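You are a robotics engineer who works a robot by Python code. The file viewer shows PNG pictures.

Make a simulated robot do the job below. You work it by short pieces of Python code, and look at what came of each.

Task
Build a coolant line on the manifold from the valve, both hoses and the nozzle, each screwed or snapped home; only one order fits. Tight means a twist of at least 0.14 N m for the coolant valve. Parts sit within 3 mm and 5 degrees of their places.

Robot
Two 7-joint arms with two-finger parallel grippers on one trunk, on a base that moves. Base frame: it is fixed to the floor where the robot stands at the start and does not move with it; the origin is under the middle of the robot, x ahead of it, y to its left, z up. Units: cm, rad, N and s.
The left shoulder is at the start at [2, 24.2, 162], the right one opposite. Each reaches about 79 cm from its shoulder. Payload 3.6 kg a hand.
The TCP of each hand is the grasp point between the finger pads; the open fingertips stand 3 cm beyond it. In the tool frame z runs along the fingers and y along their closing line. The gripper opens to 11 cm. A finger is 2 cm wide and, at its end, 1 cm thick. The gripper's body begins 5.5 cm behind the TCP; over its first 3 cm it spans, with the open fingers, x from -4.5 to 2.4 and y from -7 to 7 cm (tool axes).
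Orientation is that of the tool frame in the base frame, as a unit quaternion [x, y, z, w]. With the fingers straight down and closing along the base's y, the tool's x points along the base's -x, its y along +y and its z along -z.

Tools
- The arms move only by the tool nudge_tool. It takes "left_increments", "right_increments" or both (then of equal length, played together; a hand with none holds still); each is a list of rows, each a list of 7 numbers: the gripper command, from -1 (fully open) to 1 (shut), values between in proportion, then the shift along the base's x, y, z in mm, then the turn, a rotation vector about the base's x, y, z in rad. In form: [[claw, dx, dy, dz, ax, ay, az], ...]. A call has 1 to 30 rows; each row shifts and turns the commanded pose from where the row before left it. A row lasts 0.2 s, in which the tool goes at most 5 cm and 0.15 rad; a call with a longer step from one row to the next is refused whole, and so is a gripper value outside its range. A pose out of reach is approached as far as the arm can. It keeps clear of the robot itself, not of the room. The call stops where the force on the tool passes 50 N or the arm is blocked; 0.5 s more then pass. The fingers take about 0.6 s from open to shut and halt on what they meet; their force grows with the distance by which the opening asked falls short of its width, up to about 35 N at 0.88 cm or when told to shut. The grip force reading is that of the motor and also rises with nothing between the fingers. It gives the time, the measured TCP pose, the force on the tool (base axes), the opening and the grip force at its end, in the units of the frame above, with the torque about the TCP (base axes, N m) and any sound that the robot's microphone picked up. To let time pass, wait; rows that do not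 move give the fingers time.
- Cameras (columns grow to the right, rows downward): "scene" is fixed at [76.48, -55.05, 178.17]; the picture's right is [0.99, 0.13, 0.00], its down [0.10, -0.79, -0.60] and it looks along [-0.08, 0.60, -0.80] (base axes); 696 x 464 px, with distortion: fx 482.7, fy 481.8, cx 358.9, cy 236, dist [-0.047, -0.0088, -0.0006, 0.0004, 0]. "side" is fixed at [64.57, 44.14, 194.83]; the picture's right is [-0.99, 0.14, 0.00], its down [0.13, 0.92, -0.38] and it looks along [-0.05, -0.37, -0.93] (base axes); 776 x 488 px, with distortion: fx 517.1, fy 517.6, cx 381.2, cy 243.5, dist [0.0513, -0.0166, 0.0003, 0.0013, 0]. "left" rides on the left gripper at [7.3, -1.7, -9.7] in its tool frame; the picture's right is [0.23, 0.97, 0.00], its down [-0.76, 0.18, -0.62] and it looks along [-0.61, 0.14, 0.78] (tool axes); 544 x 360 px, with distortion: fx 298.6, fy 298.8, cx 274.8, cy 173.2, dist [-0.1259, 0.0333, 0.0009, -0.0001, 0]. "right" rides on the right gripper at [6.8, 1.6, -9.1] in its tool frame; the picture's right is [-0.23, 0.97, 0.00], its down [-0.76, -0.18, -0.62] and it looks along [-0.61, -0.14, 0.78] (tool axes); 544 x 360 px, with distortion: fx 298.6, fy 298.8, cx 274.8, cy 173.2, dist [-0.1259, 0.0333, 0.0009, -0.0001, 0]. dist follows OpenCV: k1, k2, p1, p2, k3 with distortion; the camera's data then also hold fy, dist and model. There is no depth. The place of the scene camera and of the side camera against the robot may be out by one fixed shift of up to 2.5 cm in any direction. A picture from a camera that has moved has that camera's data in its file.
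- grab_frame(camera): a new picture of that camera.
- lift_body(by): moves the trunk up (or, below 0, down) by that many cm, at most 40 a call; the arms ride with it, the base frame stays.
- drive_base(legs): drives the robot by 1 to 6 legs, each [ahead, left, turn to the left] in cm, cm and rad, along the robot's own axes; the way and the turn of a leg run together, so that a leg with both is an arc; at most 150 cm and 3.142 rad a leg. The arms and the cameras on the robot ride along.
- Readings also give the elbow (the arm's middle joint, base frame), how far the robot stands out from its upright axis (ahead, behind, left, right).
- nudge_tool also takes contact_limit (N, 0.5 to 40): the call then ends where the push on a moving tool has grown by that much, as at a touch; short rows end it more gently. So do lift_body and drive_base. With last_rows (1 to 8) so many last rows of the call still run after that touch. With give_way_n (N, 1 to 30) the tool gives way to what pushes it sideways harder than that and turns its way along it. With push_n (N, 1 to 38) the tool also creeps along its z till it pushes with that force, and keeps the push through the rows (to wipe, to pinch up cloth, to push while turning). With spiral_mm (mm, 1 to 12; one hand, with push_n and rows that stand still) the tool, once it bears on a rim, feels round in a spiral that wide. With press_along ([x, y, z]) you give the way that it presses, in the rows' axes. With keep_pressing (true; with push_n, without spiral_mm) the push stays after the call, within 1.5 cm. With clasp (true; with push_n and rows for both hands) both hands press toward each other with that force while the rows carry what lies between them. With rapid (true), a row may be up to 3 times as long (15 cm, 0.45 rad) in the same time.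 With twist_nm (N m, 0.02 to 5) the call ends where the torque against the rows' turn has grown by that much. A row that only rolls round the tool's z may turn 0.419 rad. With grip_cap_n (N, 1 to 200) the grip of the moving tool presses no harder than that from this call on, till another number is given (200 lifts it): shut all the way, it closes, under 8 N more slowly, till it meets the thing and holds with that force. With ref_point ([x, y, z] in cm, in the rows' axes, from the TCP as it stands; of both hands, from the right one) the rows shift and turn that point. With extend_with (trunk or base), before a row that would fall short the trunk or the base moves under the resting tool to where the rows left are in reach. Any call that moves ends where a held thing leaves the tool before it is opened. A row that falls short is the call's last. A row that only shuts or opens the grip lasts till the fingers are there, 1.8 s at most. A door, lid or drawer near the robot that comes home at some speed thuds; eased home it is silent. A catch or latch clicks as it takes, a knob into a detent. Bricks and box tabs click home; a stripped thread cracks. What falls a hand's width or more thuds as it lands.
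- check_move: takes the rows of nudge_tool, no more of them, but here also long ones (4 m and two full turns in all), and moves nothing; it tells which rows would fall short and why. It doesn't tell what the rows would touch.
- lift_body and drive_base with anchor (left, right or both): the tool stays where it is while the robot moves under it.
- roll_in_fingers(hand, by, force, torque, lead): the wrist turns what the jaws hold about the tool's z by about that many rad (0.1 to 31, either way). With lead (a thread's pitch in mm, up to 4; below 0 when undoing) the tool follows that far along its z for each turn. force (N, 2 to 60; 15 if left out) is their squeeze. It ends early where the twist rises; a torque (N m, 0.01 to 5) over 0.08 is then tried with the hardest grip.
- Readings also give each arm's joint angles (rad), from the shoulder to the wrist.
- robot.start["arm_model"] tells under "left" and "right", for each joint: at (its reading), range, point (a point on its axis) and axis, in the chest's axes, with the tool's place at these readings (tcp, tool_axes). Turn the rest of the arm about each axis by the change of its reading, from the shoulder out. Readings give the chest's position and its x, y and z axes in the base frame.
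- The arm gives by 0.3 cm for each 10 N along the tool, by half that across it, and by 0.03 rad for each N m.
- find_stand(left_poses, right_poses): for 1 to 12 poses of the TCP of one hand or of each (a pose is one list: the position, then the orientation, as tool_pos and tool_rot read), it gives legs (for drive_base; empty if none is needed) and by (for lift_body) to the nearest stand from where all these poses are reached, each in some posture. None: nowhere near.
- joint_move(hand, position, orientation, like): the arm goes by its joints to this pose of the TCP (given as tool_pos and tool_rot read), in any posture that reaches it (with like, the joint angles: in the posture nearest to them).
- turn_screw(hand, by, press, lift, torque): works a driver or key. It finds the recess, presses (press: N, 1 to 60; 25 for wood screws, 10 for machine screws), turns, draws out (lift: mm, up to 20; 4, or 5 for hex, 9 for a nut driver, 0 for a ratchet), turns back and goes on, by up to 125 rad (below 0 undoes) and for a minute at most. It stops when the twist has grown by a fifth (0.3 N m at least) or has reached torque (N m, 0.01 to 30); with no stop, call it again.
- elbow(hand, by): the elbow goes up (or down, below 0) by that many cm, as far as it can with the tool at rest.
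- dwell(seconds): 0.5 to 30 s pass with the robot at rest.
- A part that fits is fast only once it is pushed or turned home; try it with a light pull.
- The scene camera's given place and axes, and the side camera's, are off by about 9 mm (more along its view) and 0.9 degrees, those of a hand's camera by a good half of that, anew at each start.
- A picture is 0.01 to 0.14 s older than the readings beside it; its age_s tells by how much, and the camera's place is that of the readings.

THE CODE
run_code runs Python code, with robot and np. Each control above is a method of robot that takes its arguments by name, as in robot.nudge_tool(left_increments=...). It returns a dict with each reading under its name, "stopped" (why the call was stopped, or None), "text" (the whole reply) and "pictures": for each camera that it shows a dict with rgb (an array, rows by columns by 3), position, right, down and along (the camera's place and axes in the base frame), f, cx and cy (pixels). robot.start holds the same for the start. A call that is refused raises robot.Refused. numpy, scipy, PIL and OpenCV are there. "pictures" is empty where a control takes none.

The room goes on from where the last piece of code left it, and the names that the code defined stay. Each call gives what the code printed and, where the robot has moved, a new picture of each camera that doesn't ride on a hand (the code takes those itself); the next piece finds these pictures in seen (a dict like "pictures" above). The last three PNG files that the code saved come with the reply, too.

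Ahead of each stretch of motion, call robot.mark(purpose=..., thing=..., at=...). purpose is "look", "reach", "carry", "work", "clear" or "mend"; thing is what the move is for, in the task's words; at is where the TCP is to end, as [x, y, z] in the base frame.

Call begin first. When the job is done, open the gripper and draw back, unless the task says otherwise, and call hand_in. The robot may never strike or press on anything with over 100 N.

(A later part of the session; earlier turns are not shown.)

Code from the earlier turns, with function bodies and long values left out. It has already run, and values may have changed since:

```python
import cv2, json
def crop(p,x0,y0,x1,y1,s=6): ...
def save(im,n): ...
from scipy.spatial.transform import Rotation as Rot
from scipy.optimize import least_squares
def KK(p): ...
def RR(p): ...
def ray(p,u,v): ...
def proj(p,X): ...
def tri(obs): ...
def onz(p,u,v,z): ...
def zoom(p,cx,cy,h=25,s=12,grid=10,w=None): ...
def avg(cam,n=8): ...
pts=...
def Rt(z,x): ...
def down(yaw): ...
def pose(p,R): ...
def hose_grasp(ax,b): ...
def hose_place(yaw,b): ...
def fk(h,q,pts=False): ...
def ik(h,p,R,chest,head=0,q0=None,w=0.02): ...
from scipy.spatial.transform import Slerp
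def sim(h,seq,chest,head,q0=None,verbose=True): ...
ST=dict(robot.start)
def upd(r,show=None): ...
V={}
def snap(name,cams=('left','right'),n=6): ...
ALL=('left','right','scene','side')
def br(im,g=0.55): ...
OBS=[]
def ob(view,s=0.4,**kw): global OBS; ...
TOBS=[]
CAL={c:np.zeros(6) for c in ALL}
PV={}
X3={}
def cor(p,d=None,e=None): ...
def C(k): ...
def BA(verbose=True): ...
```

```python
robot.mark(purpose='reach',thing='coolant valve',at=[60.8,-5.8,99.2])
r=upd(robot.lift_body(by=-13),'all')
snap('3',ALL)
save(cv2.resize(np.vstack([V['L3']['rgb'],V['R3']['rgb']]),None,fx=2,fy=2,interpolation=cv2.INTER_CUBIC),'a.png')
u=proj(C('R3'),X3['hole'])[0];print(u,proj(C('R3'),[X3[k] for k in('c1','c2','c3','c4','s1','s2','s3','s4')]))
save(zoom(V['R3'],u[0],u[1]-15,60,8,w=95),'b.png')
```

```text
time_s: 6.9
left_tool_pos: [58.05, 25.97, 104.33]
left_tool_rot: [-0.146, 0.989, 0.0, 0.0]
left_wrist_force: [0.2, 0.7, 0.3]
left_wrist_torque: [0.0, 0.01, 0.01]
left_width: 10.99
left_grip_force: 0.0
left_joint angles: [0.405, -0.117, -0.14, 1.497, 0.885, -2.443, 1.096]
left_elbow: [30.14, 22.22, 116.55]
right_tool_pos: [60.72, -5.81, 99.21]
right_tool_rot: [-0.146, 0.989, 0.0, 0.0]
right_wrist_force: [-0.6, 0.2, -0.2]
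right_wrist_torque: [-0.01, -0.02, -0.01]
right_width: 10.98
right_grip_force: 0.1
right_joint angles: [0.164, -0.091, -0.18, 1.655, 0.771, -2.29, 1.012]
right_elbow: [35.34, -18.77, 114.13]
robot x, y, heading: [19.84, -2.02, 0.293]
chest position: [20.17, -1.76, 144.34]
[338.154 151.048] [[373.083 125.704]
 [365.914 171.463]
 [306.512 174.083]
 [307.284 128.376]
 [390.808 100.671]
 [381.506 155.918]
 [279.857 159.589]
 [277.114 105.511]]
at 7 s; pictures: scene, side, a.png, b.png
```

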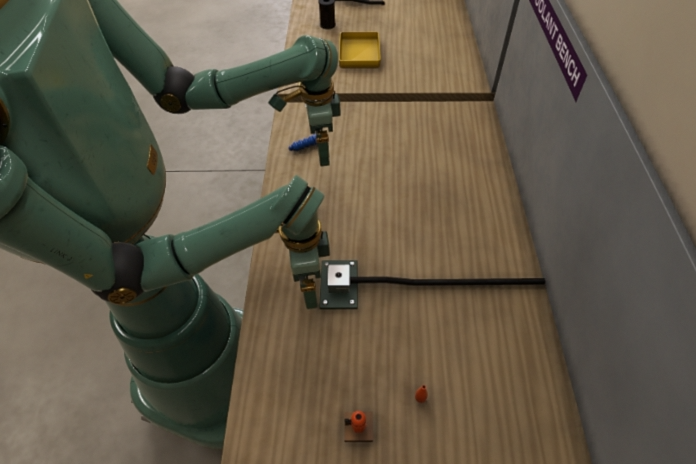

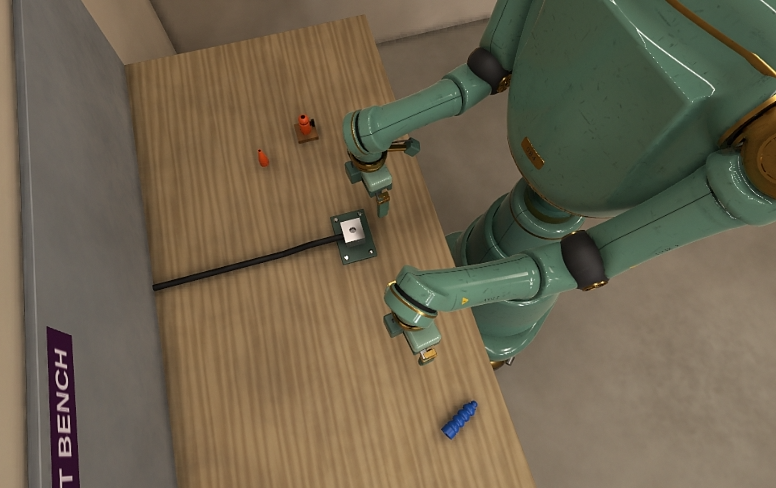

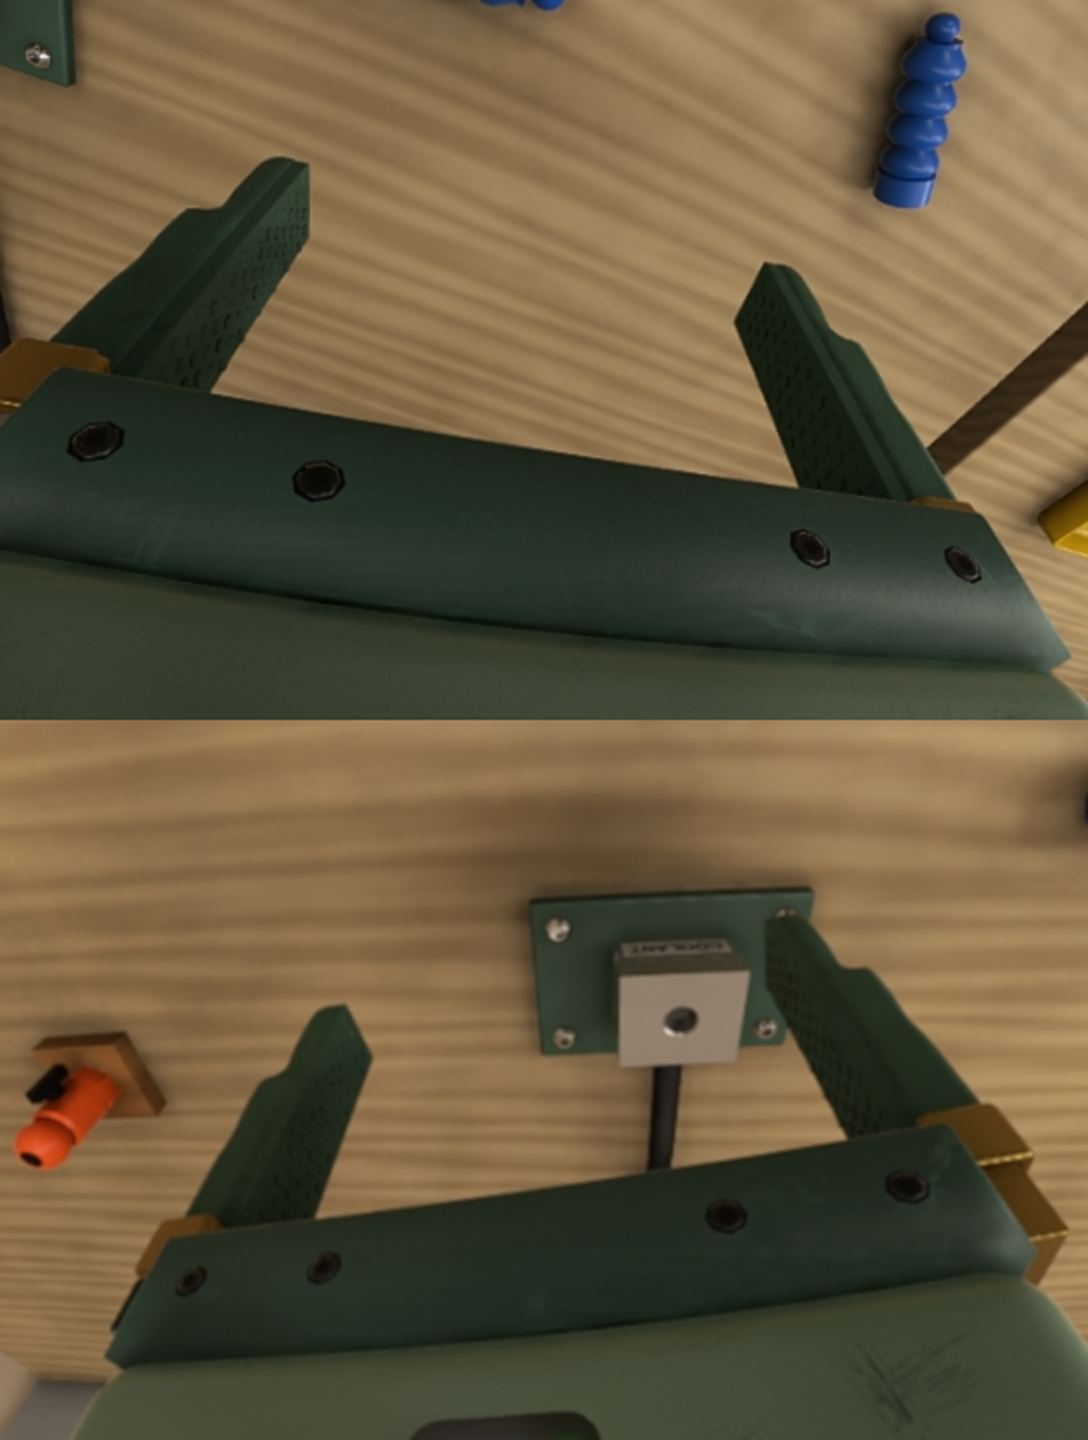

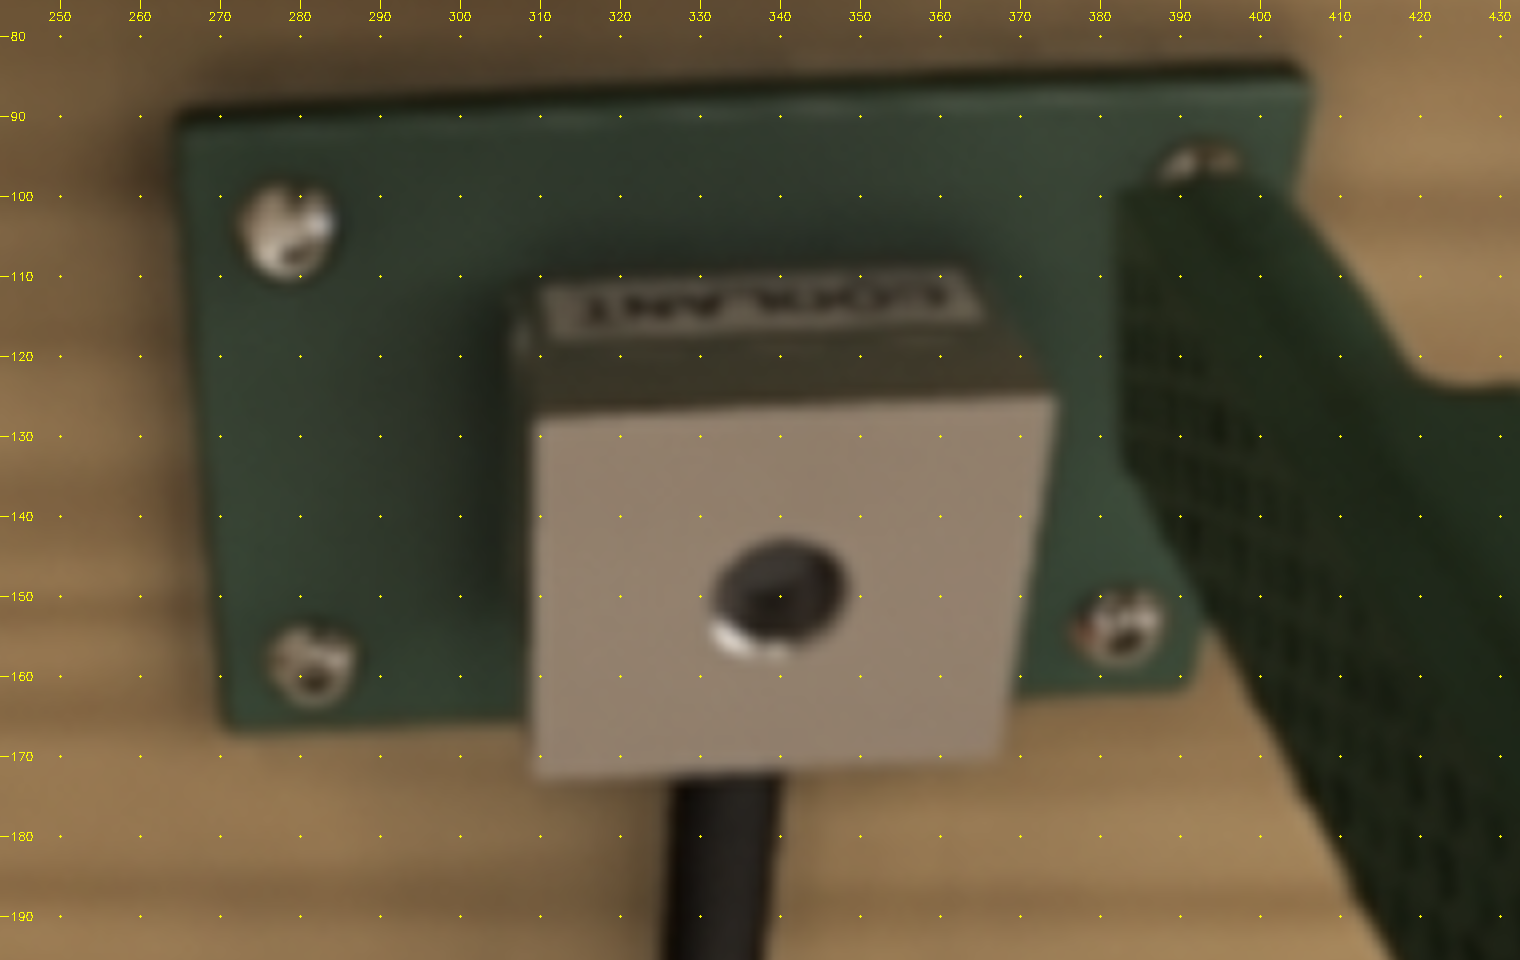

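```python
ob('R3',0.4,hole=(340,150.3),c4=(309,127.8),c1=(374.9,124.7),c2=(367.4,170.3),c3=(308.8,173.2))
ob('R3',0.8,s4=(278.6,104.4),s2=(382.2,153.8),s3=(281.5,158.6))
BA()
def claw(w): return float(np.clip(1-2*w/11.0,-1,1))
CMD={h:[np.array(ST[h+'_tool_pos']),Rot.from_quat(ST[h+'_tool_rot']),-1.0] for h in('left','right')}
def meas(h): return np.array(ST[h+'_tool_pos']),Rot.from_quat(ST[h+'_tool_rot'])
def sync(h): CMD[h][0],CMD[h][1]=meas(h)
def path(h,wps,v=3.5,w=0.13,ease=True,n=None,start=None,rnd=0.0):
    # wps: list of (pos,R,claw); polyline with rounded corners, eased
    p,R,c=start or CMD[h];Ps=[np.array(p,float)];Rs=[R];Cs=[c]
    for a in wps:
        Ps.append(Ps[-1] if a[0] is None else np.array(a[0],float));Rs.append(Rs[-1] if a[1] is None else a[1]);Cs.append(Cs[-1] if a[2] is None else a[2])
    T=[0]
    for i in range(1,len(Ps)): T.append(T[-1]+max(np.linalg.norm(Ps[i]-Ps[i-1])/v,(Rs[i]*Rs[i-1].inv()).magnitude()/w,0.3))
    T=np.array(T);N=n or int(np.ceil(T[-1]+(2 if ease and T[-1]>1 else 0)))
    wt=np.ones(N)
    if ease and N>=4: wt[0]=wt[-1]=0.33;wt[1]=wt[-2]=0.67
    s=np.r_[0,np.cumsum(wt)]/wt.sum()*T[-1];s[-1]=T[-1]
    sl=Slerp(T,Rot.concatenate(Rs));Ps=np.array(Ps)
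    def pos(t):
        r=min(rnd,t,T[-1]-t);tt=t+np.linspace(-r,r,9);return np.array([np.interp(tt,T,Ps[:,k]).mean() for k in range(3)])
    rows=[]
    for a,b_ in zip(s[:-1],s[1:]):
        rows.append([float(np.interp(b_,T,Cs))]+[float(x) for x in (pos(b_)-pos(a))*10]+[float(x) for x in (sl(b_)*sl(a).inv()).as_rotvec()])
    return rows,[Ps[-1],Rs[-1],Cs[-1]]
def chk(h,wps,**k):
    rows,_=path(h,wps,**k);r=robot.check_move(**{h+'_increments':rows});print(len(rows),'rows:',r['text']);return r
def go(h,wps,opt={},**k):
    rows,end=path(h,wps,**k);r=upd(robot.nudge_tool(**{h+'_increments':rows},**opt),h)
    CMD[h]=end
    if r['stopped'] or 'out of reach' in r['text']: print('STOPPED',r['stopped']);sync(h)
    print('cmd',end[0],'err',meas(h)[0]-end[0],(meas(h)[1]*end[1].inv()).as_rotvec());return r
vx,vy,vz=X3['valve'];hx,hy,hz=X3['hole']
chk('right',[([vx-1,vy,98],down(0.13),claw(6)),([vx,vy,91.5],None,None),([vx,vy,98],None,None),([hx,hy,97],None,None),([hx,hy,93],None,None)],v=6);
save(np.hstack([zoom(V['R3'],45,190,42,10),zoom(V['L3'],458,55,60,7,w=30)]),'a.png')
save(np.hstack([zoom(V['L3'],22,25,22,10),zoom(V['L2'],88,20,22,10),zoom(V['L3'],262,20,22,10,w=30)]),'b.png')
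```

```text
cost 18.916809269661304 98 [ 0.004 -0.044]
left [ 0.045  0.247  0.373  0.001 -0.009  0.001] [0.063 0.057 0.052 0.003 0.004 0.002]
right [ 0.019 -0.004 -1.675 -0.001 -0.001  0.006] [0.064 0.067 0.055 0.004 0.003 0.002]
scene [ 0.527  0.148  2.96   0.005 -0.002 -0.003] [0.814 0.725 0.672 0.007 0.008 0.007]
side [-0.853  1.477  0.192  0.006  0.002 -0.001] [1.029 0.906 0.635 0.008 0.009 0.005]
Aball [54.277 23.976 87.502] [0.183 0.219 0.444]
Asock [55.425 15.496 87.498] [0.176 0.182 0.411]
Bball [46.759 39.162 87.216] [0.179 0.338 0.524]
Bsock [53.16  43.831 87.056] [0.204 0.367 0.509]
c1 [63.083  2.034 89.74 ] [0.103 0.081 0.196]
c2 [67.502  2.602 89.747] [0.128 0.085 0.196]
c3 [68.178 -2.426 89.743] [0.133 0.073 0.195]
c4 [63.755 -2.997 89.74 ] [0.107 0.066 0.195]
hole [65.627 -0.206 89.744] [0.116 0.073 0.194]
noz [ 84.411 -22.465  91.095] [0.242 0.171 0.267]
s1 [62.18   4.158 86.747] [0.124 0.106 0.264]
s2 [67.756  4.912 86.726] [0.147 0.109 0.251]
s3 [69.026 -4.637 86.665] [0.154 0.091 0.245]
s4 [63.478 -5.326 86.634] [0.123 0.083 0.247]
valve [ 73.593 -29.471  92.227] [0.182 0.197 0.226]
15 rows: every row is in reach
at 7 s; pictures: scene, side, a.png, b.png
```

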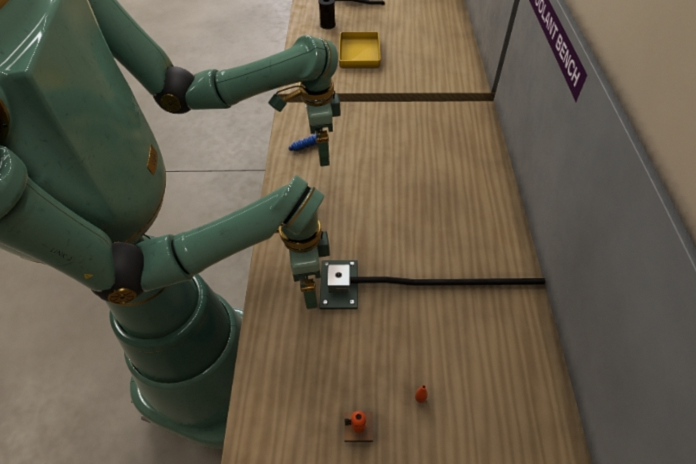

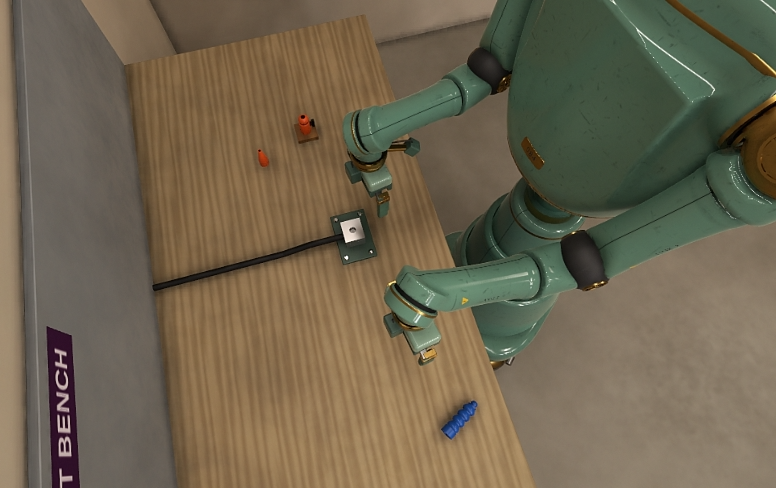

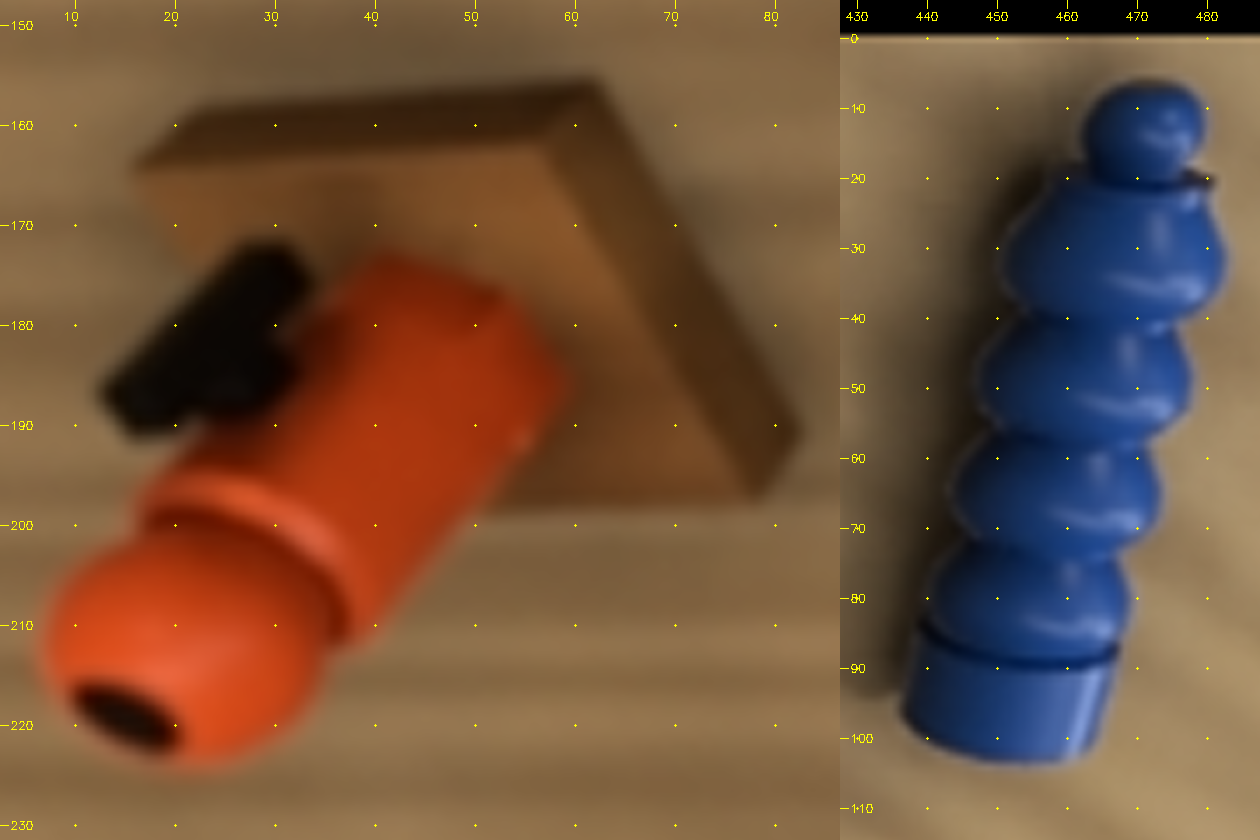

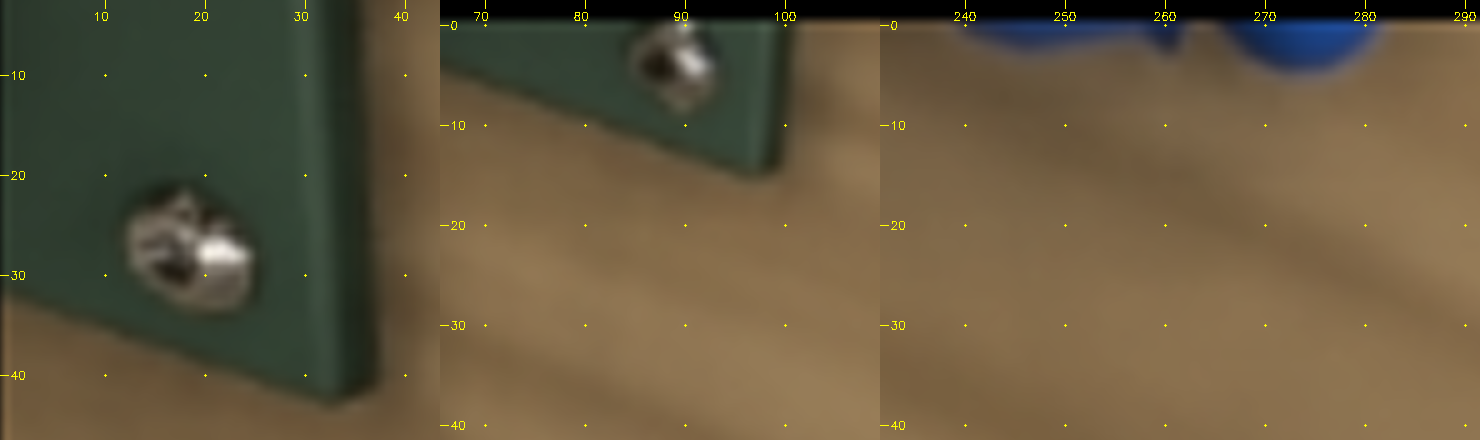

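```python
ob('R3',0.5,valve=(15.2,219.3));ob('L3',0.8,s2=(18.2,27.1));ob('L2',0.8,s2=(88.7,3.8));ob('L3',0.6,Bball=(471,13.4))
BA(False);vx,vy,vz=X3['valve'];print(X3['valve'],X3['hole'])
robot.mark(purpose='reach',thing='coolant valve',at=[vx,vy,97])
go('right',[([vx,vy,97],down(0.13),claw(5.5))],v=4)
snap('4',('right','scene','side'))
u=proj(C('R4'),X3['valve'])[0];print(u)
save(cv2.resize(V['R4']['rgb'],None,fx=2,fy=2,interpolation=cv2.INTER_CUBIC),'a.png')
save(br(zoom(V['R4'],280,105,62,8,w=85),0.7),'b.png')
```

```text
[ 73.565 -29.449  92.291] [65.635 -0.184 89.691]
time_s: 9.3
right_tool_pos: [73.64, -29.66, 97.0]
right_tool_rot: [-0.066, 0.998, 0.001, -0.003]
right_wrist_force: [-0.6, -0.6, 0.2]
right_wrist_torque: [0.0, -0.02, 0.01]
right_width: 5.53
right_grip_force: 0.0
right_joint angles: [0.375, 0.337, 0.12, 1.192, 0.916, -1.965, 0.574]
right_elbow: [44.88, -30.87, 117.7]
right joints allow a turn about the tool's z of: [3.665, -3.665]
robot x, y, heading: [19.84, -2.02, 0.293]
chest position: [20.19, -1.77, 144.33]
cmd [ 73.565 -29.449  97.   ] err [ 0.075 -0.211  0.   ] [0.002 0.006 0.002]
[278.715 117.824]
at 9 s; pictures: scene, side, a.png, b.png
```

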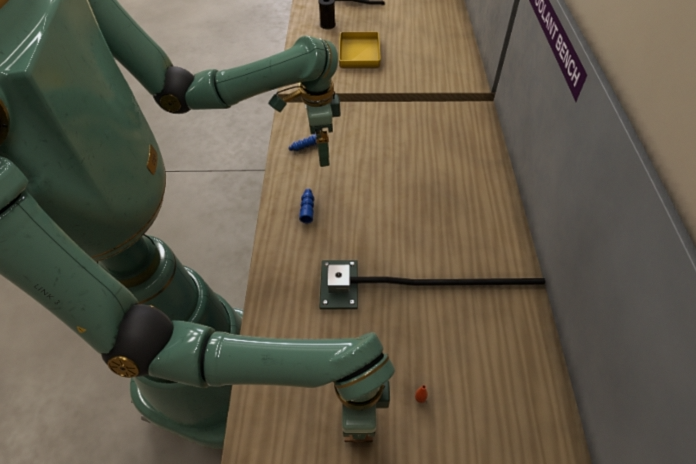

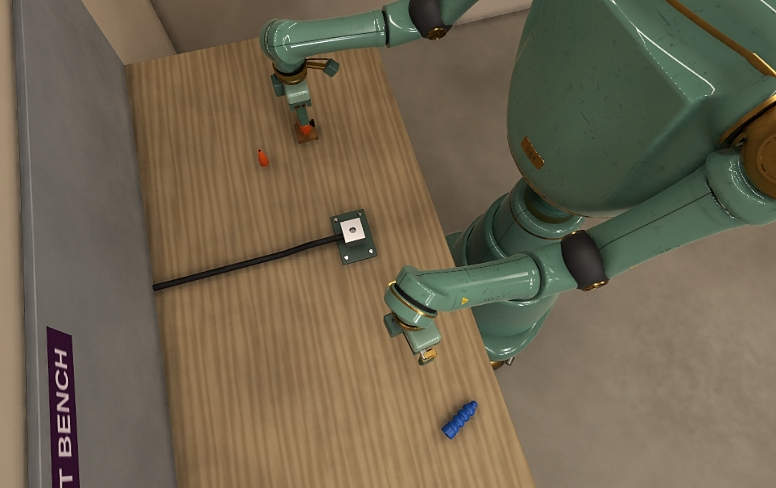

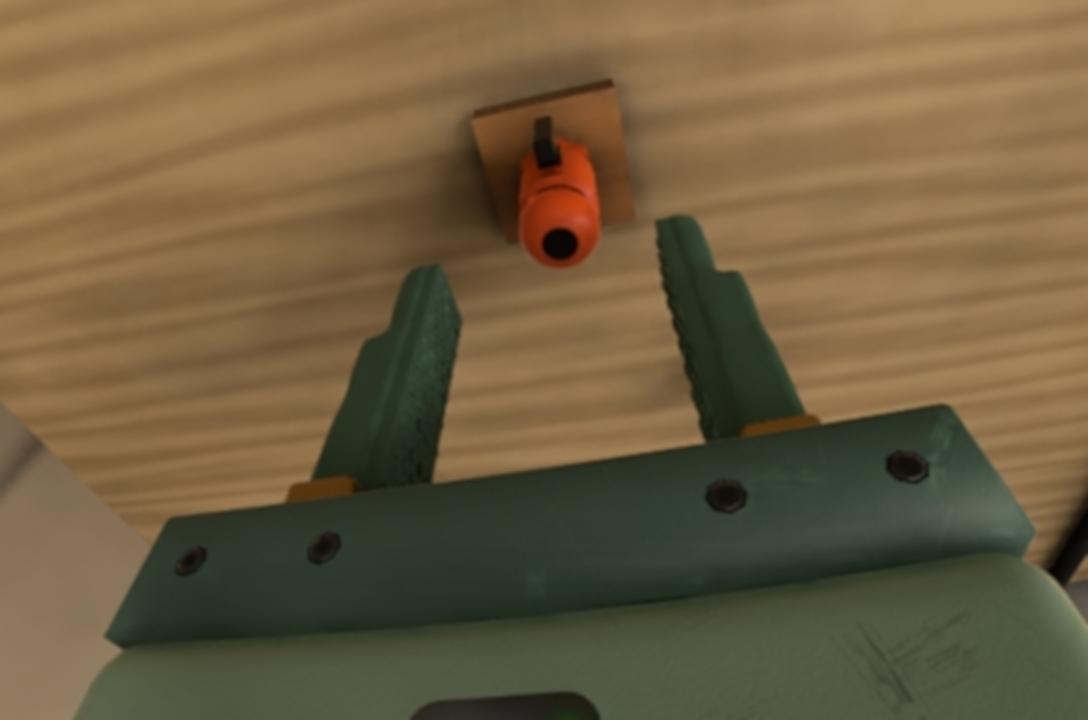

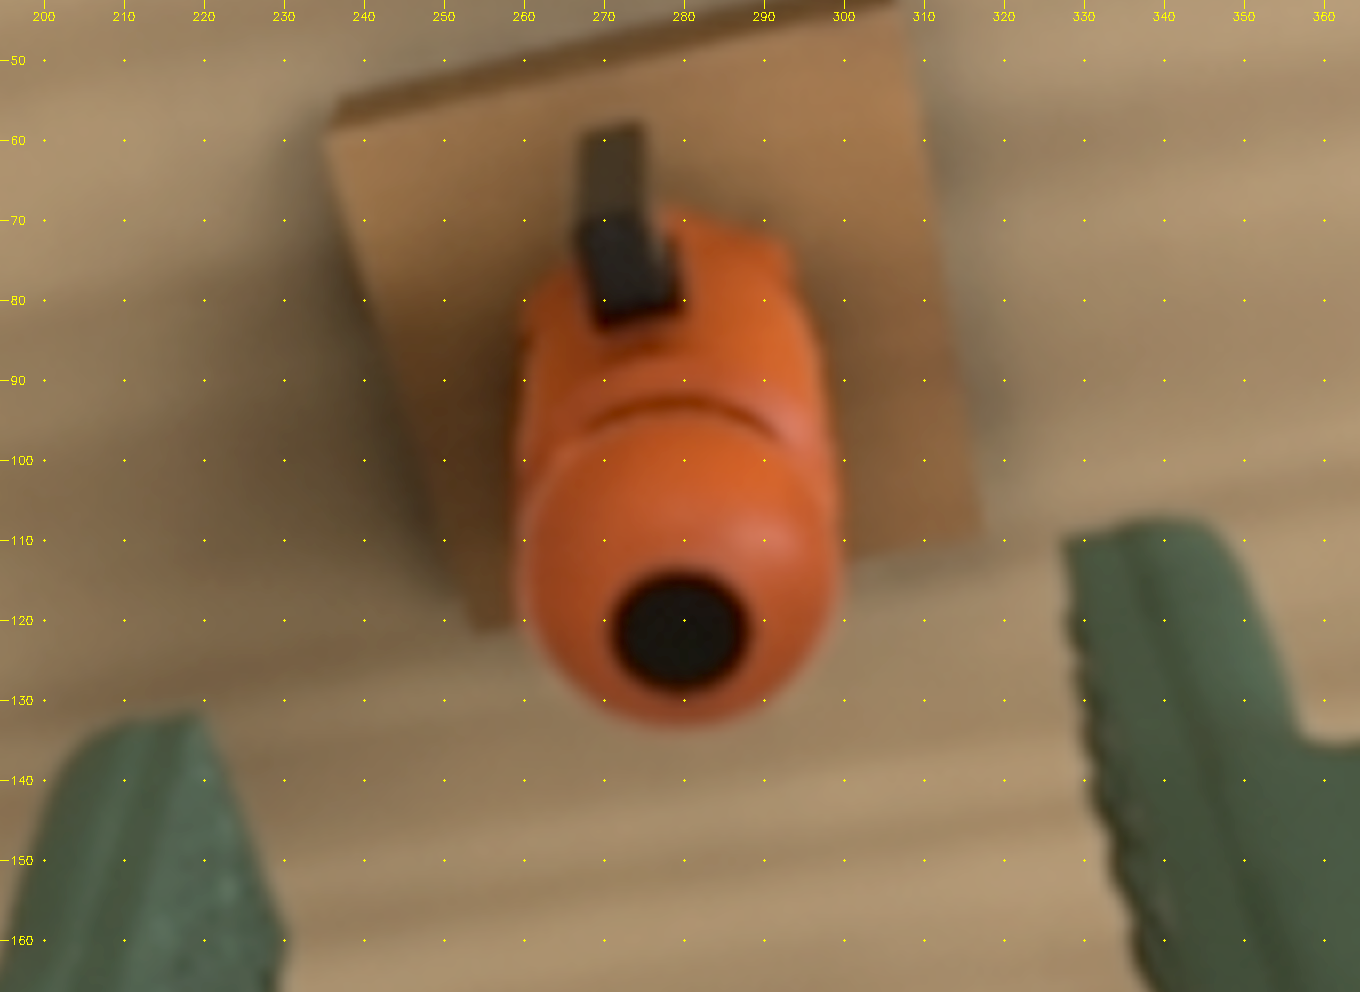

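```python
ob('R4',0.3,valve=(279.5,121.4))
ob('R4',0.6,k4=(235.2,59.3),k2=(317.5,109.5),k3=(253.8,122),vball=(279.4,113.7))
ob('R3',0.6,k4=(15.3,164.8),k1=(56.9,161.7),k2=(78.3,197.3),vball=(20.8,212.3),t1=(62.3,155),t2=(83,190.8))
ob('R1',0.6,k4=(78,107.5),k1=(111,103.8),k2=(123,136),vball=(85,138.8),t1=(114,101),t2=(126.2,131.8))
ob('S0',0.5,k4=(344,439.7),k3=(372.5,439.7),k1=(344.3,411.3),k2=(371.7,411.3))
ob('D0',0.5,k3=(293.6,123.7),k2=(298.2,141.2),k1=(317.8,136.2))
for X,(u,v) in zip([(1,-2.765,3),(-1,-2.765,3),(1,2.765,3)],[(219.6,131.2),(231.2,160.5),(326.8,109.8)]): TOBS.append(('R4','right',np.array(X,float),u,v,0.6))
BA()
def onplane(p,u,v,P,n):
    o,d=ray(p,u,v);n=np.array(n,float);return o+d*((np.array(P)-o)@n)/(d@n)
ny=np.array([-np.sin(.13),np.cos(.13),0])
for uv in[(271,58.3),(271.2,70),(274.2,82.8)]: print('handle',onplane(C('R4'),*uv,X3['valve'],ny))
for uv in[(12.3,186.3),(17,191.5),(33.5,176),(31,171.7),(23,193.8),(41,172.3)]: print('R3',uv,onplane(C('R3'),*uv,X3['valve'],ny)-X3['valve'],onplane(C('R3'),*uv,X3['valve']-.3*ny,ny)-X3['valve'],onplane(C('R3'),*uv,X3['valve']+.3*ny,ny)-X3['valve'])
print(tri([(C('R3'),12.3,186.3),(C('R4'),266.2,71)]),tri([(C('R3'),31,171.7),(C('R4'),275,57.5)]))
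print('ball dia',40.3/298.6*np.linalg.norm(X3['vball']-C('R4')['position'])*0.985)
```

```text
bigT R1 [1.   5.49 3.  ] [0.643 1.115]
bigT R4 [ 1.    -2.765  3.   ] [-0.139 -1.252]
bigT R4 [-1.    -2.765  3.   ] [-0.446 -1.584]
bigT R4 [1.    2.765 3.   ] [-0.979 -1.388]
cost 37.71207959651949 139 [ 0.003 -0.048]
left [ 0.033  0.249  0.372  0.001 -0.01   0.002] [0.056 0.054 0.052 0.003 0.003 0.002]
right [-0.02  -0.073 -1.678  0.001 -0.002  0.007] [0.046 0.058 0.055 0.003 0.003 0.002]
scene [ 0.469  0.115  3.093  0.005 -0.003 -0.   ] [0.694 0.597 0.319 0.006 0.007 0.005]
side [-0.617  1.85  -0.01   0.003  0.004 -0.001] [0.881 0.79  0.475 0.007 0.008 0.004]
Aball [54.317 24.046 87.357] [0.169 0.185 0.394]
Asock [55.47  15.542 87.373] [0.164 0.164 0.37 ]
Bball [46.778 39.292 87.067] [0.114 0.229 0.359]
Bsock [53.182 43.955 86.906] [0.183 0.284 0.438]
c1 [63.134  2.061 89.678] [0.066 0.068 0.122]
c2 [67.561  2.641 89.689] [0.075 0.072 0.122]
c3 [68.249 -2.396 89.687] [0.074 0.061 0.121]
c4 [63.816 -2.978 89.682] [0.065 0.056 0.121]
hole [65.688 -0.177 89.685] [0.067 0.062 0.119]
k1 [ 70.878 -27.291  86.758] [0.095 0.081 0.16 ]
k2 [ 75.842 -26.668  86.797] [0.095 0.065 0.151]
k3 [ 76.486 -31.612  86.879] [0.113 0.073 0.199]
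k4 [ 71.539 -32.24   86.845] [0.087 0.072 0.165]
noz [ 84.489 -22.436  91.208] [0.112 0.085 0.192]
s1 [62.236  4.186 86.66 ] [0.092 0.094 0.199]
s2 [67.841  4.981 86.604] [0.086 0.082 0.138]
s3 [69.1   -4.61  86.631] [0.101 0.076 0.175]
s4 [63.547 -5.312 86.585] [0.088 0.069 0.18 ]
t1 [ 70.971 -27.446  85.524] [0.25  0.279 0.384]
t2 [ 75.796 -26.669  85.685] [0.311 0.27  0.388]
valve [ 73.679 -29.442  92.322] [0.084 0.053 0.132]
vball [ 73.631 -29.431  91.436] [0.093 0.062 0.146]
handle [ 71.368 -29.745  87.973]
handle [ 71.508 -29.726  89.84 ]
handle [ 72.31  -29.621  89.878]
R3 (12.3, 186.3) [-2.503 -0.327 -1.836] [-2.285 -0.601 -2.06 ] [-2.722 -0.053 -1.611]
R3 (17, 191.5) [-1.8   -0.235 -1.896] [-1.573 -0.508 -2.121] [-2.026  0.038 -1.67 ]
R3 (33.5, 176) [-1.667 -0.218 -4.401] [-1.439 -0.491 -4.656] [-1.895  0.055 -4.146]
R3 (31, 171.7) [-2.189 -0.286 -4.442] [-1.967 -0.56  -4.698] [-2.41  -0.013 -4.187]
R3 (23, 193.8) [-1.179 -0.154 -2.256] [-0.946 -0.426 -2.486] [-1.413  0.118 -2.026]
R3 (41, 172.3) [-1.339 -0.175 -5.421] [-1.108 -0.447 -5.688] [-1.571  0.097 -5.155]
(array([ 71.377, -30.007,  90.29 ]), [0.01, 0.01]) (array([ 71.294, -29.481,  88.11 ]), [0.0, 0.0])
ball dia 2.3850040062033235
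at 9 s; pictures: none, as the robot has not moved
```

```python
for k in V:
    p=V[k]
    if p['cam'] in('left','right'):
        h=p['cam'];print(k,p['position'],p[h+'_p'],p[h+'_R'].inv().apply(p['position']-p[h+'_p']),PV.get(k))
for i in range(3): print(robot.grab_frame(camera='right')['pictures']['right']['position'])
```

```text
L0 [ 37.55  13.86 131.7 ] [ 44.8   15.64 121.93] [ 7.27  -1.78  -9.755] [ 0.     0.015  0.002  0.    -0.     0.001]
R0 [ 31.23 -13.9  121.22] [ 38.09 -15.47 112.22] [ 6.86   1.588 -8.997] [-0.005 -0.012 -0.01  -0.     0.    -0.   ]
L1 [ 51.77  22.37 131.7 ] [ 58.26  26.02 121.89] [ 7.287 -1.616 -9.796] None
R1 [ 53.76  -6.36 121.24] [ 60.83  -5.79 112.17] [ 6.951  1.5   -9.056] [-0.005  0.034  0.04  -0.    -0.     0.   ]
L2 [ 51.75  22.23 127.05] [ 58.26  25.95 117.28] [ 7.307 -1.68  -9.77 ] [-0.009  0.004 -0.005  0.     0.    -0.   ]
R2 [ 53.59  -6.27 121.27] [ 60.76  -5.82 112.17] [ 6.992  1.659 -9.099] None
L3 [ 51.64  22.33 114.11] [ 58.05  25.97 104.33] [ 7.188 -1.633 -9.78 ] [ 0.006 -0.016  0.011 -0.001 -0.     0.   ]
R3 [ 53.59  -6.27 108.41] [60.72 -5.81 99.21] [ 6.959  1.62  -9.2  ] [ 0.073 -0.019 -0.008  0.001 -0.001  0.   ]
R4 [ 66.66 -29.03 106.18] [ 73.64 -29.66  97.  ] [ 6.89   1.566 -9.136] [-0.055 -0.007 -0.027 -0.     0.     0.   ]
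[ 66.66 -29.03 106.18]
[ 66.66 -29.03 106.18]
[ 66.66 -29.03 106.18]
at 9 s; pictures: none, as the robot has not moved
```

```python
def fuse():
    for h in('left','right'):
        ks=[k for k in V if V[k]['cam']==h]
        for k in ks:
            p=V[k]
            if 'raw' not in p: p['raw']=(np.array(p['position']),Rot.from_matrix(RR(p).T),p[h+'_p'].copy(),p[h+'_R'])
        t=np.mean([V[k]['raw'][3].inv().apply(V[k]['raw'][0]-V[k]['raw'][2]) for k in ks],0)
        Rm=Rot.concatenate([V[k]['raw'][3].inv()*V[k]['raw'][1] for k in ks]).mean()
        for k in ks:
            p=V[k];cp,cR,tp,tR=p['raw']
            R=Rot.concatenate([tR,cR*Rm.inv()]).mean();tp2=0.5*(tp+cp-R.apply(t))
            p[h+'_p']=tp2;p[h+'_R']=R;p['position']=tp2+R.apply(t);p['right'],p['down'],p['along']=(R*Rm).as_matrix().T
def tool(k):
    p=V[k];h=p['cam'];e=PV.get(k,np.zeros(6));return p[h+'_p']+e[:3],Rot.from_rotvec(e[3:])*p[h+'_R']
def setcmd(k): CMD[V[k]['cam']][0],CMD[V[k]['cam']][1]=tool(k)
fuse();BA(False);print(CAL,X3['valve'],X3['vball'],X3['hole'],tool('R4')[0])
setcmd('R4');vx,vy,vz=X3['valve']
robot.mark(purpose='reach',thing='coolant valve',at=[vx,vy,92.2])
go('right',[([vx,vy,92.2],down(0.13),claw(4))],v=2)
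snap('5',('right','side'));fuse()
u=proj(C('R5'),X3['valve'])[0];print(u,tool('R5')[0])
save(br(zoom(V['R5'],280,140,70,7,w=70),0.7),'b.png')
```

```text
{'left': array([ 0.169,  0.239,  0.344,  0.001, -0.006,  0.003]), 'right': array([-0.041, -0.076, -1.635,  0.001, -0.001,  0.008]), 'scene': array([ 0.488,  0.134,  3.137,  0.006, -0.002, -0.001]), 'side': array([-0.687,  1.722, -0.031,  0.004,  0.004, -0.002])} [ 73.665 -29.494  92.31 ] [ 73.618 -29.484  91.426] [65.697 -0.242 89.646] [ 73.629 -29.686  97.004]
time_s: 10.8
right_tool_pos: [73.74, -29.25, 92.16]
right_tool_rot: [-0.066, 0.998, -0.002, 0.002]
right_wrist_force: [0.4, 0.7, -0.6]
right_wrist_torque: [-0.02, -0.01, -0.03]
right_width: 4.14
right_grip_force: 0.1
right_joint angles: [0.408, 0.339, 0.042, 0.983, 0.812, -1.695, 0.454]
right_elbow: [45.62, -30.4, 118.39]
right joints allow a turn about the tool's z of: [3.491, -3.665]
robot x, y, heading: [19.84, -2.02, 0.293]
chest position: [20.21, -1.76, 144.33]
cmd [ 73.665 -29.494  92.2  ] err [ 0.075  0.244 -0.04 ] [-0.004 -0.004  0.002]
[271.306 173.704] [ 73.713 -29.277  92.174]
at 11 s; pictures: scene, side, b.png
```

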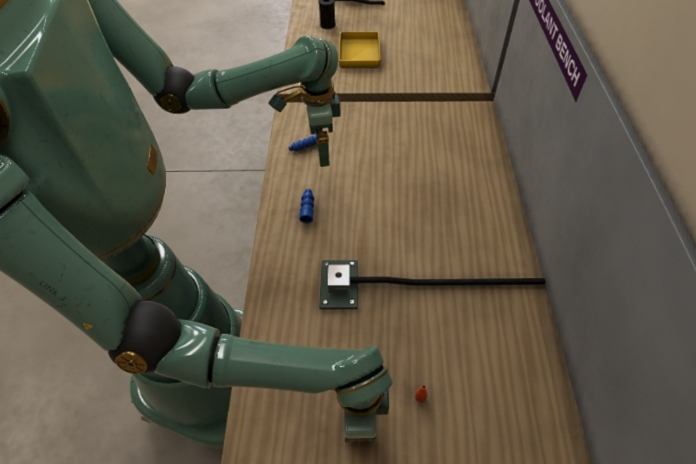

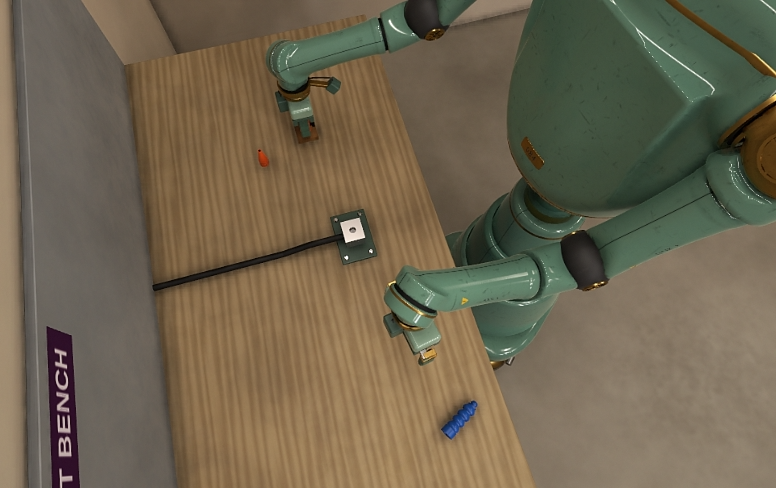

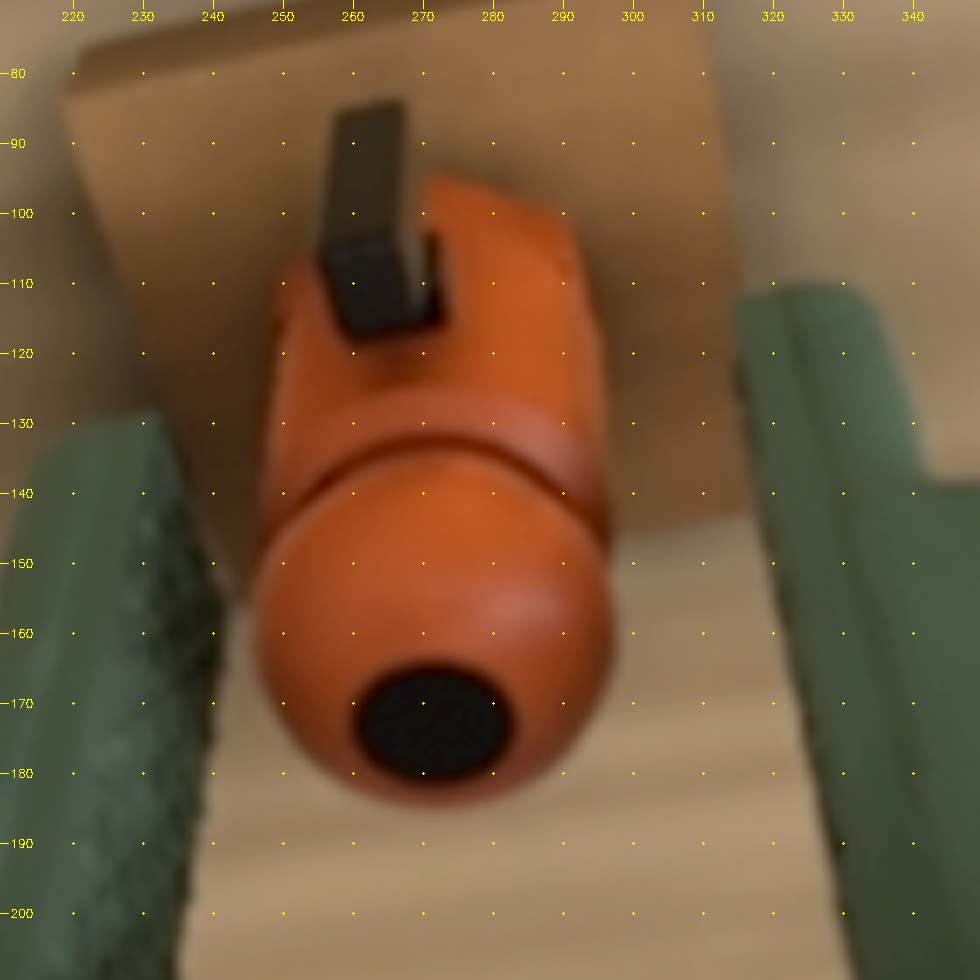

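```python
ob('R5',0.3,valve=(271.6,173.0));ob('R5',0.6,k4=(218.3,83.6),vball=(271.7,159.6))
for X,(u,v) in zip([(1,-2.07,3),(-1,-2.07,3),(1,2.07,3)],[(232,127.7),(242.7,156.3),(313.4,112.3)]): TOBS.append(('R5','right',np.array(X,float),u,v,0.7))
BA(False);print(X3['valve'],X3['vball'],X3['hole'],tool('R5')[0])
setcmd('R5');vx,vy,vz=X3['valve']
go('right',[([vx,vy,92.15],down(0.13),claw(3.2))],n=1)
go('right',[(None,None,1.0)],n=1)
snap('6',('right',));fuse()
save(br(zoom(V['R6'],280,140,70,7,w=70),0.7),'b.png')
```

```text
bigT R5 [-1.   -2.07  3.  ] [0.438 1.49 ]
[ 73.669 -29.476  92.304] [ 73.618 -29.475  91.401] [65.696 -0.233 89.64 ] [ 73.729 -29.284  92.178]
time_s: 11.5
right_tool_pos: [73.62, -29.43, 92.05]
right_tool_rot: [-0.063, 0.998, 0.003, 0.001]
right_wrist_force: [0.5, -0.5, 0.6]
right_wrist_torque: [0.02, 0.01, 0.03]
right_width: 3.22
right_grip_force: 0.1
right_joint angles: [0.405, 0.342, 0.049, 0.983, 0.82, -1.696, 0.45]
right_elbow: [45.24, -30.25, 118.46]
right joints allow a turn about the tool's z of: [3.491, -3.665]
robot x, y, heading: [19.84, -2.02, 0.293]
chest position: [20.2, -1.76, 144.33]
cmd [ 73.669 -29.476  92.15 ] err [-0.049  0.046 -0.1  ] [ 0.006 -0.002 -0.004]
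time_s: 12.3
right_tool_pos: [73.6, -29.43, 92.05]
right_tool_rot: [-0.063, 0.998, 0.003, 0.001]
right_wrist_force: [0.3, 0.4, -0.1]
right_mean force: [-0.19, 0.23, -0.11]
right_wrist_torque: [0.03, -0.01, -0.01]
right_width: 2.33
right_grip_force: 34.8
right_joint angles: [0.405, 0.342, 0.051, 0.984, 0.82, -1.698, 0.452]
right_elbow: [45.24, -30.25, 118.46]
right joints allow a turn about the tool's z of: [3.491, -3.665]
robot x, y, heading: [19.84, -2.02, 0.293]
chest position: [20.21, -1.77, 144.33]
cmd [ 73.669 -29.476  92.15 ] err [-0.069  0.046 -0.1  ] [ 0.006 -0.002 -0.004]
at 12 s; pictures: scene, side, b.png
```

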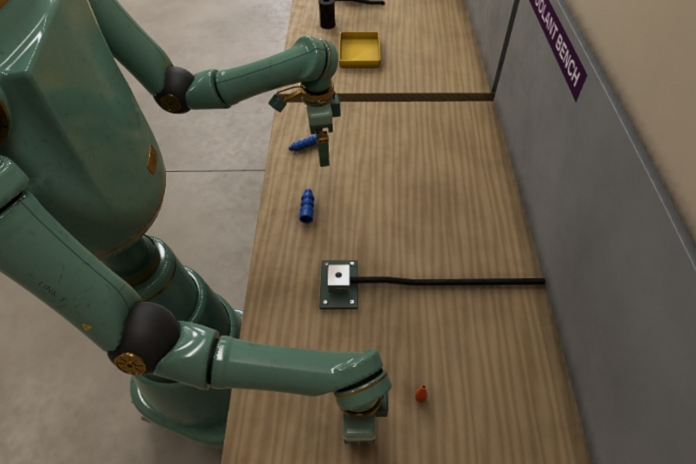

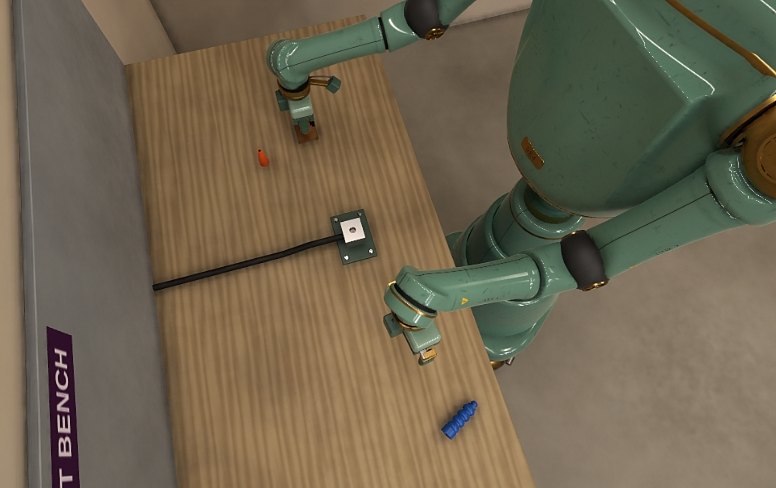

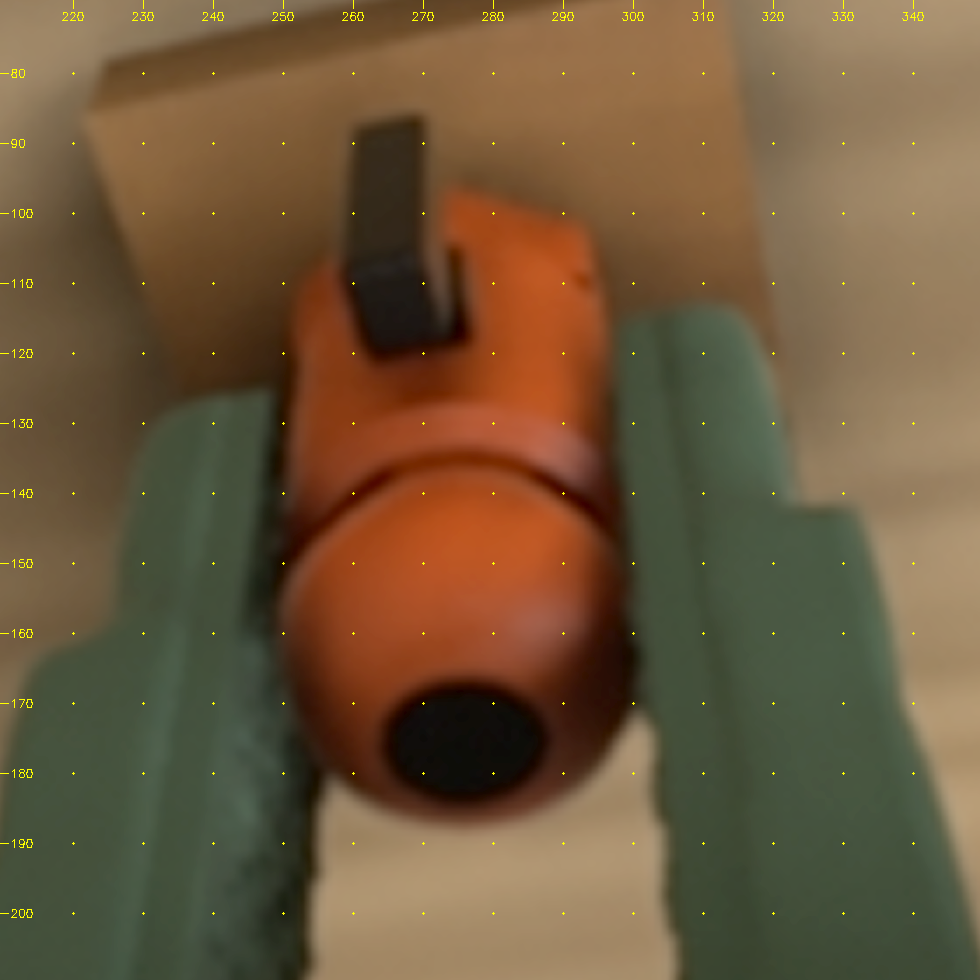

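```python
hx,hy,hz=X3['hole']
c0=CMD['right'][0]
wps=[(c0+[0,0,3.0],None,None),([c0[0]-1.2,c0[1]+4,98.5],down(0.5),None),([0.5*(c0[0]+hx)-1,-12,99],down(1.9),None),([hx,hy,97.2],down(0.13+np.pi),None)]
r=chk('right',wps,v=2.0,w=0.145,rnd=0.5)
if 'every row is in reach' in r['text']:
    robot.mark(purpose='carry',thing='coolant valve',at=[hx,hy,97.2])
    go('right',wps,v=2.0,w=0.145,rnd=0.5)
    snap('7',('right','side','scene'));fuse()
    print(proj(C('R7'),[X3[k] for k in('hole','c1','c2','c3','c4','s1','s2','s3','s4')]))
    save(br(zoom(V['R7'],275,105,88,6,w=100),0.7),'a.png')
    save(br(np.hstack([zoom(V['S7'],339,265,32,12),zoom(V['D7'],352,220,32,12)]),0.7),'b.png')
```

```text
26 rows: every row is in reach
time_s: 17.9
right_tool_pos: [65.64, -0.2, 97.16]
right_tool_rot: [0.998, 0.062, -0.002, 0.002]
right_wrist_force: [-0.8, 0.6, -0.3]
right_wrist_torque: [0.02, -0.01, 0.02]
right_width: 2.33
right_grip_force: 35.1
right_joint angles: [0.581, 0.192, -0.806, 1.253, 1.133, -1.897, -1.702]
right_elbow: [48.21, -22.5, 119.2]
right joints allow a turn about the tool's z of: [2.793, -1.396]
robot x, y, heading: [19.84, -2.02, 0.293]
chest position: [20.2, -1.75, 144.31]
cmd [65.696 -0.233 97.2  ] err [-0.056  0.033 -0.04 ] [-0.004  0.004 -0.006]
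[[275.619  96.428]
 [247.064 133.499]
 [226.748  72.659]
 [308.973  53.194]
 [319.811 118.584]
 [225.274 125.816]
 [199.206  57.279]
 [337.652  24.026]
 [345.525  99.822]]
at 18 s; pictures: scene, side, a.png, b.png
```

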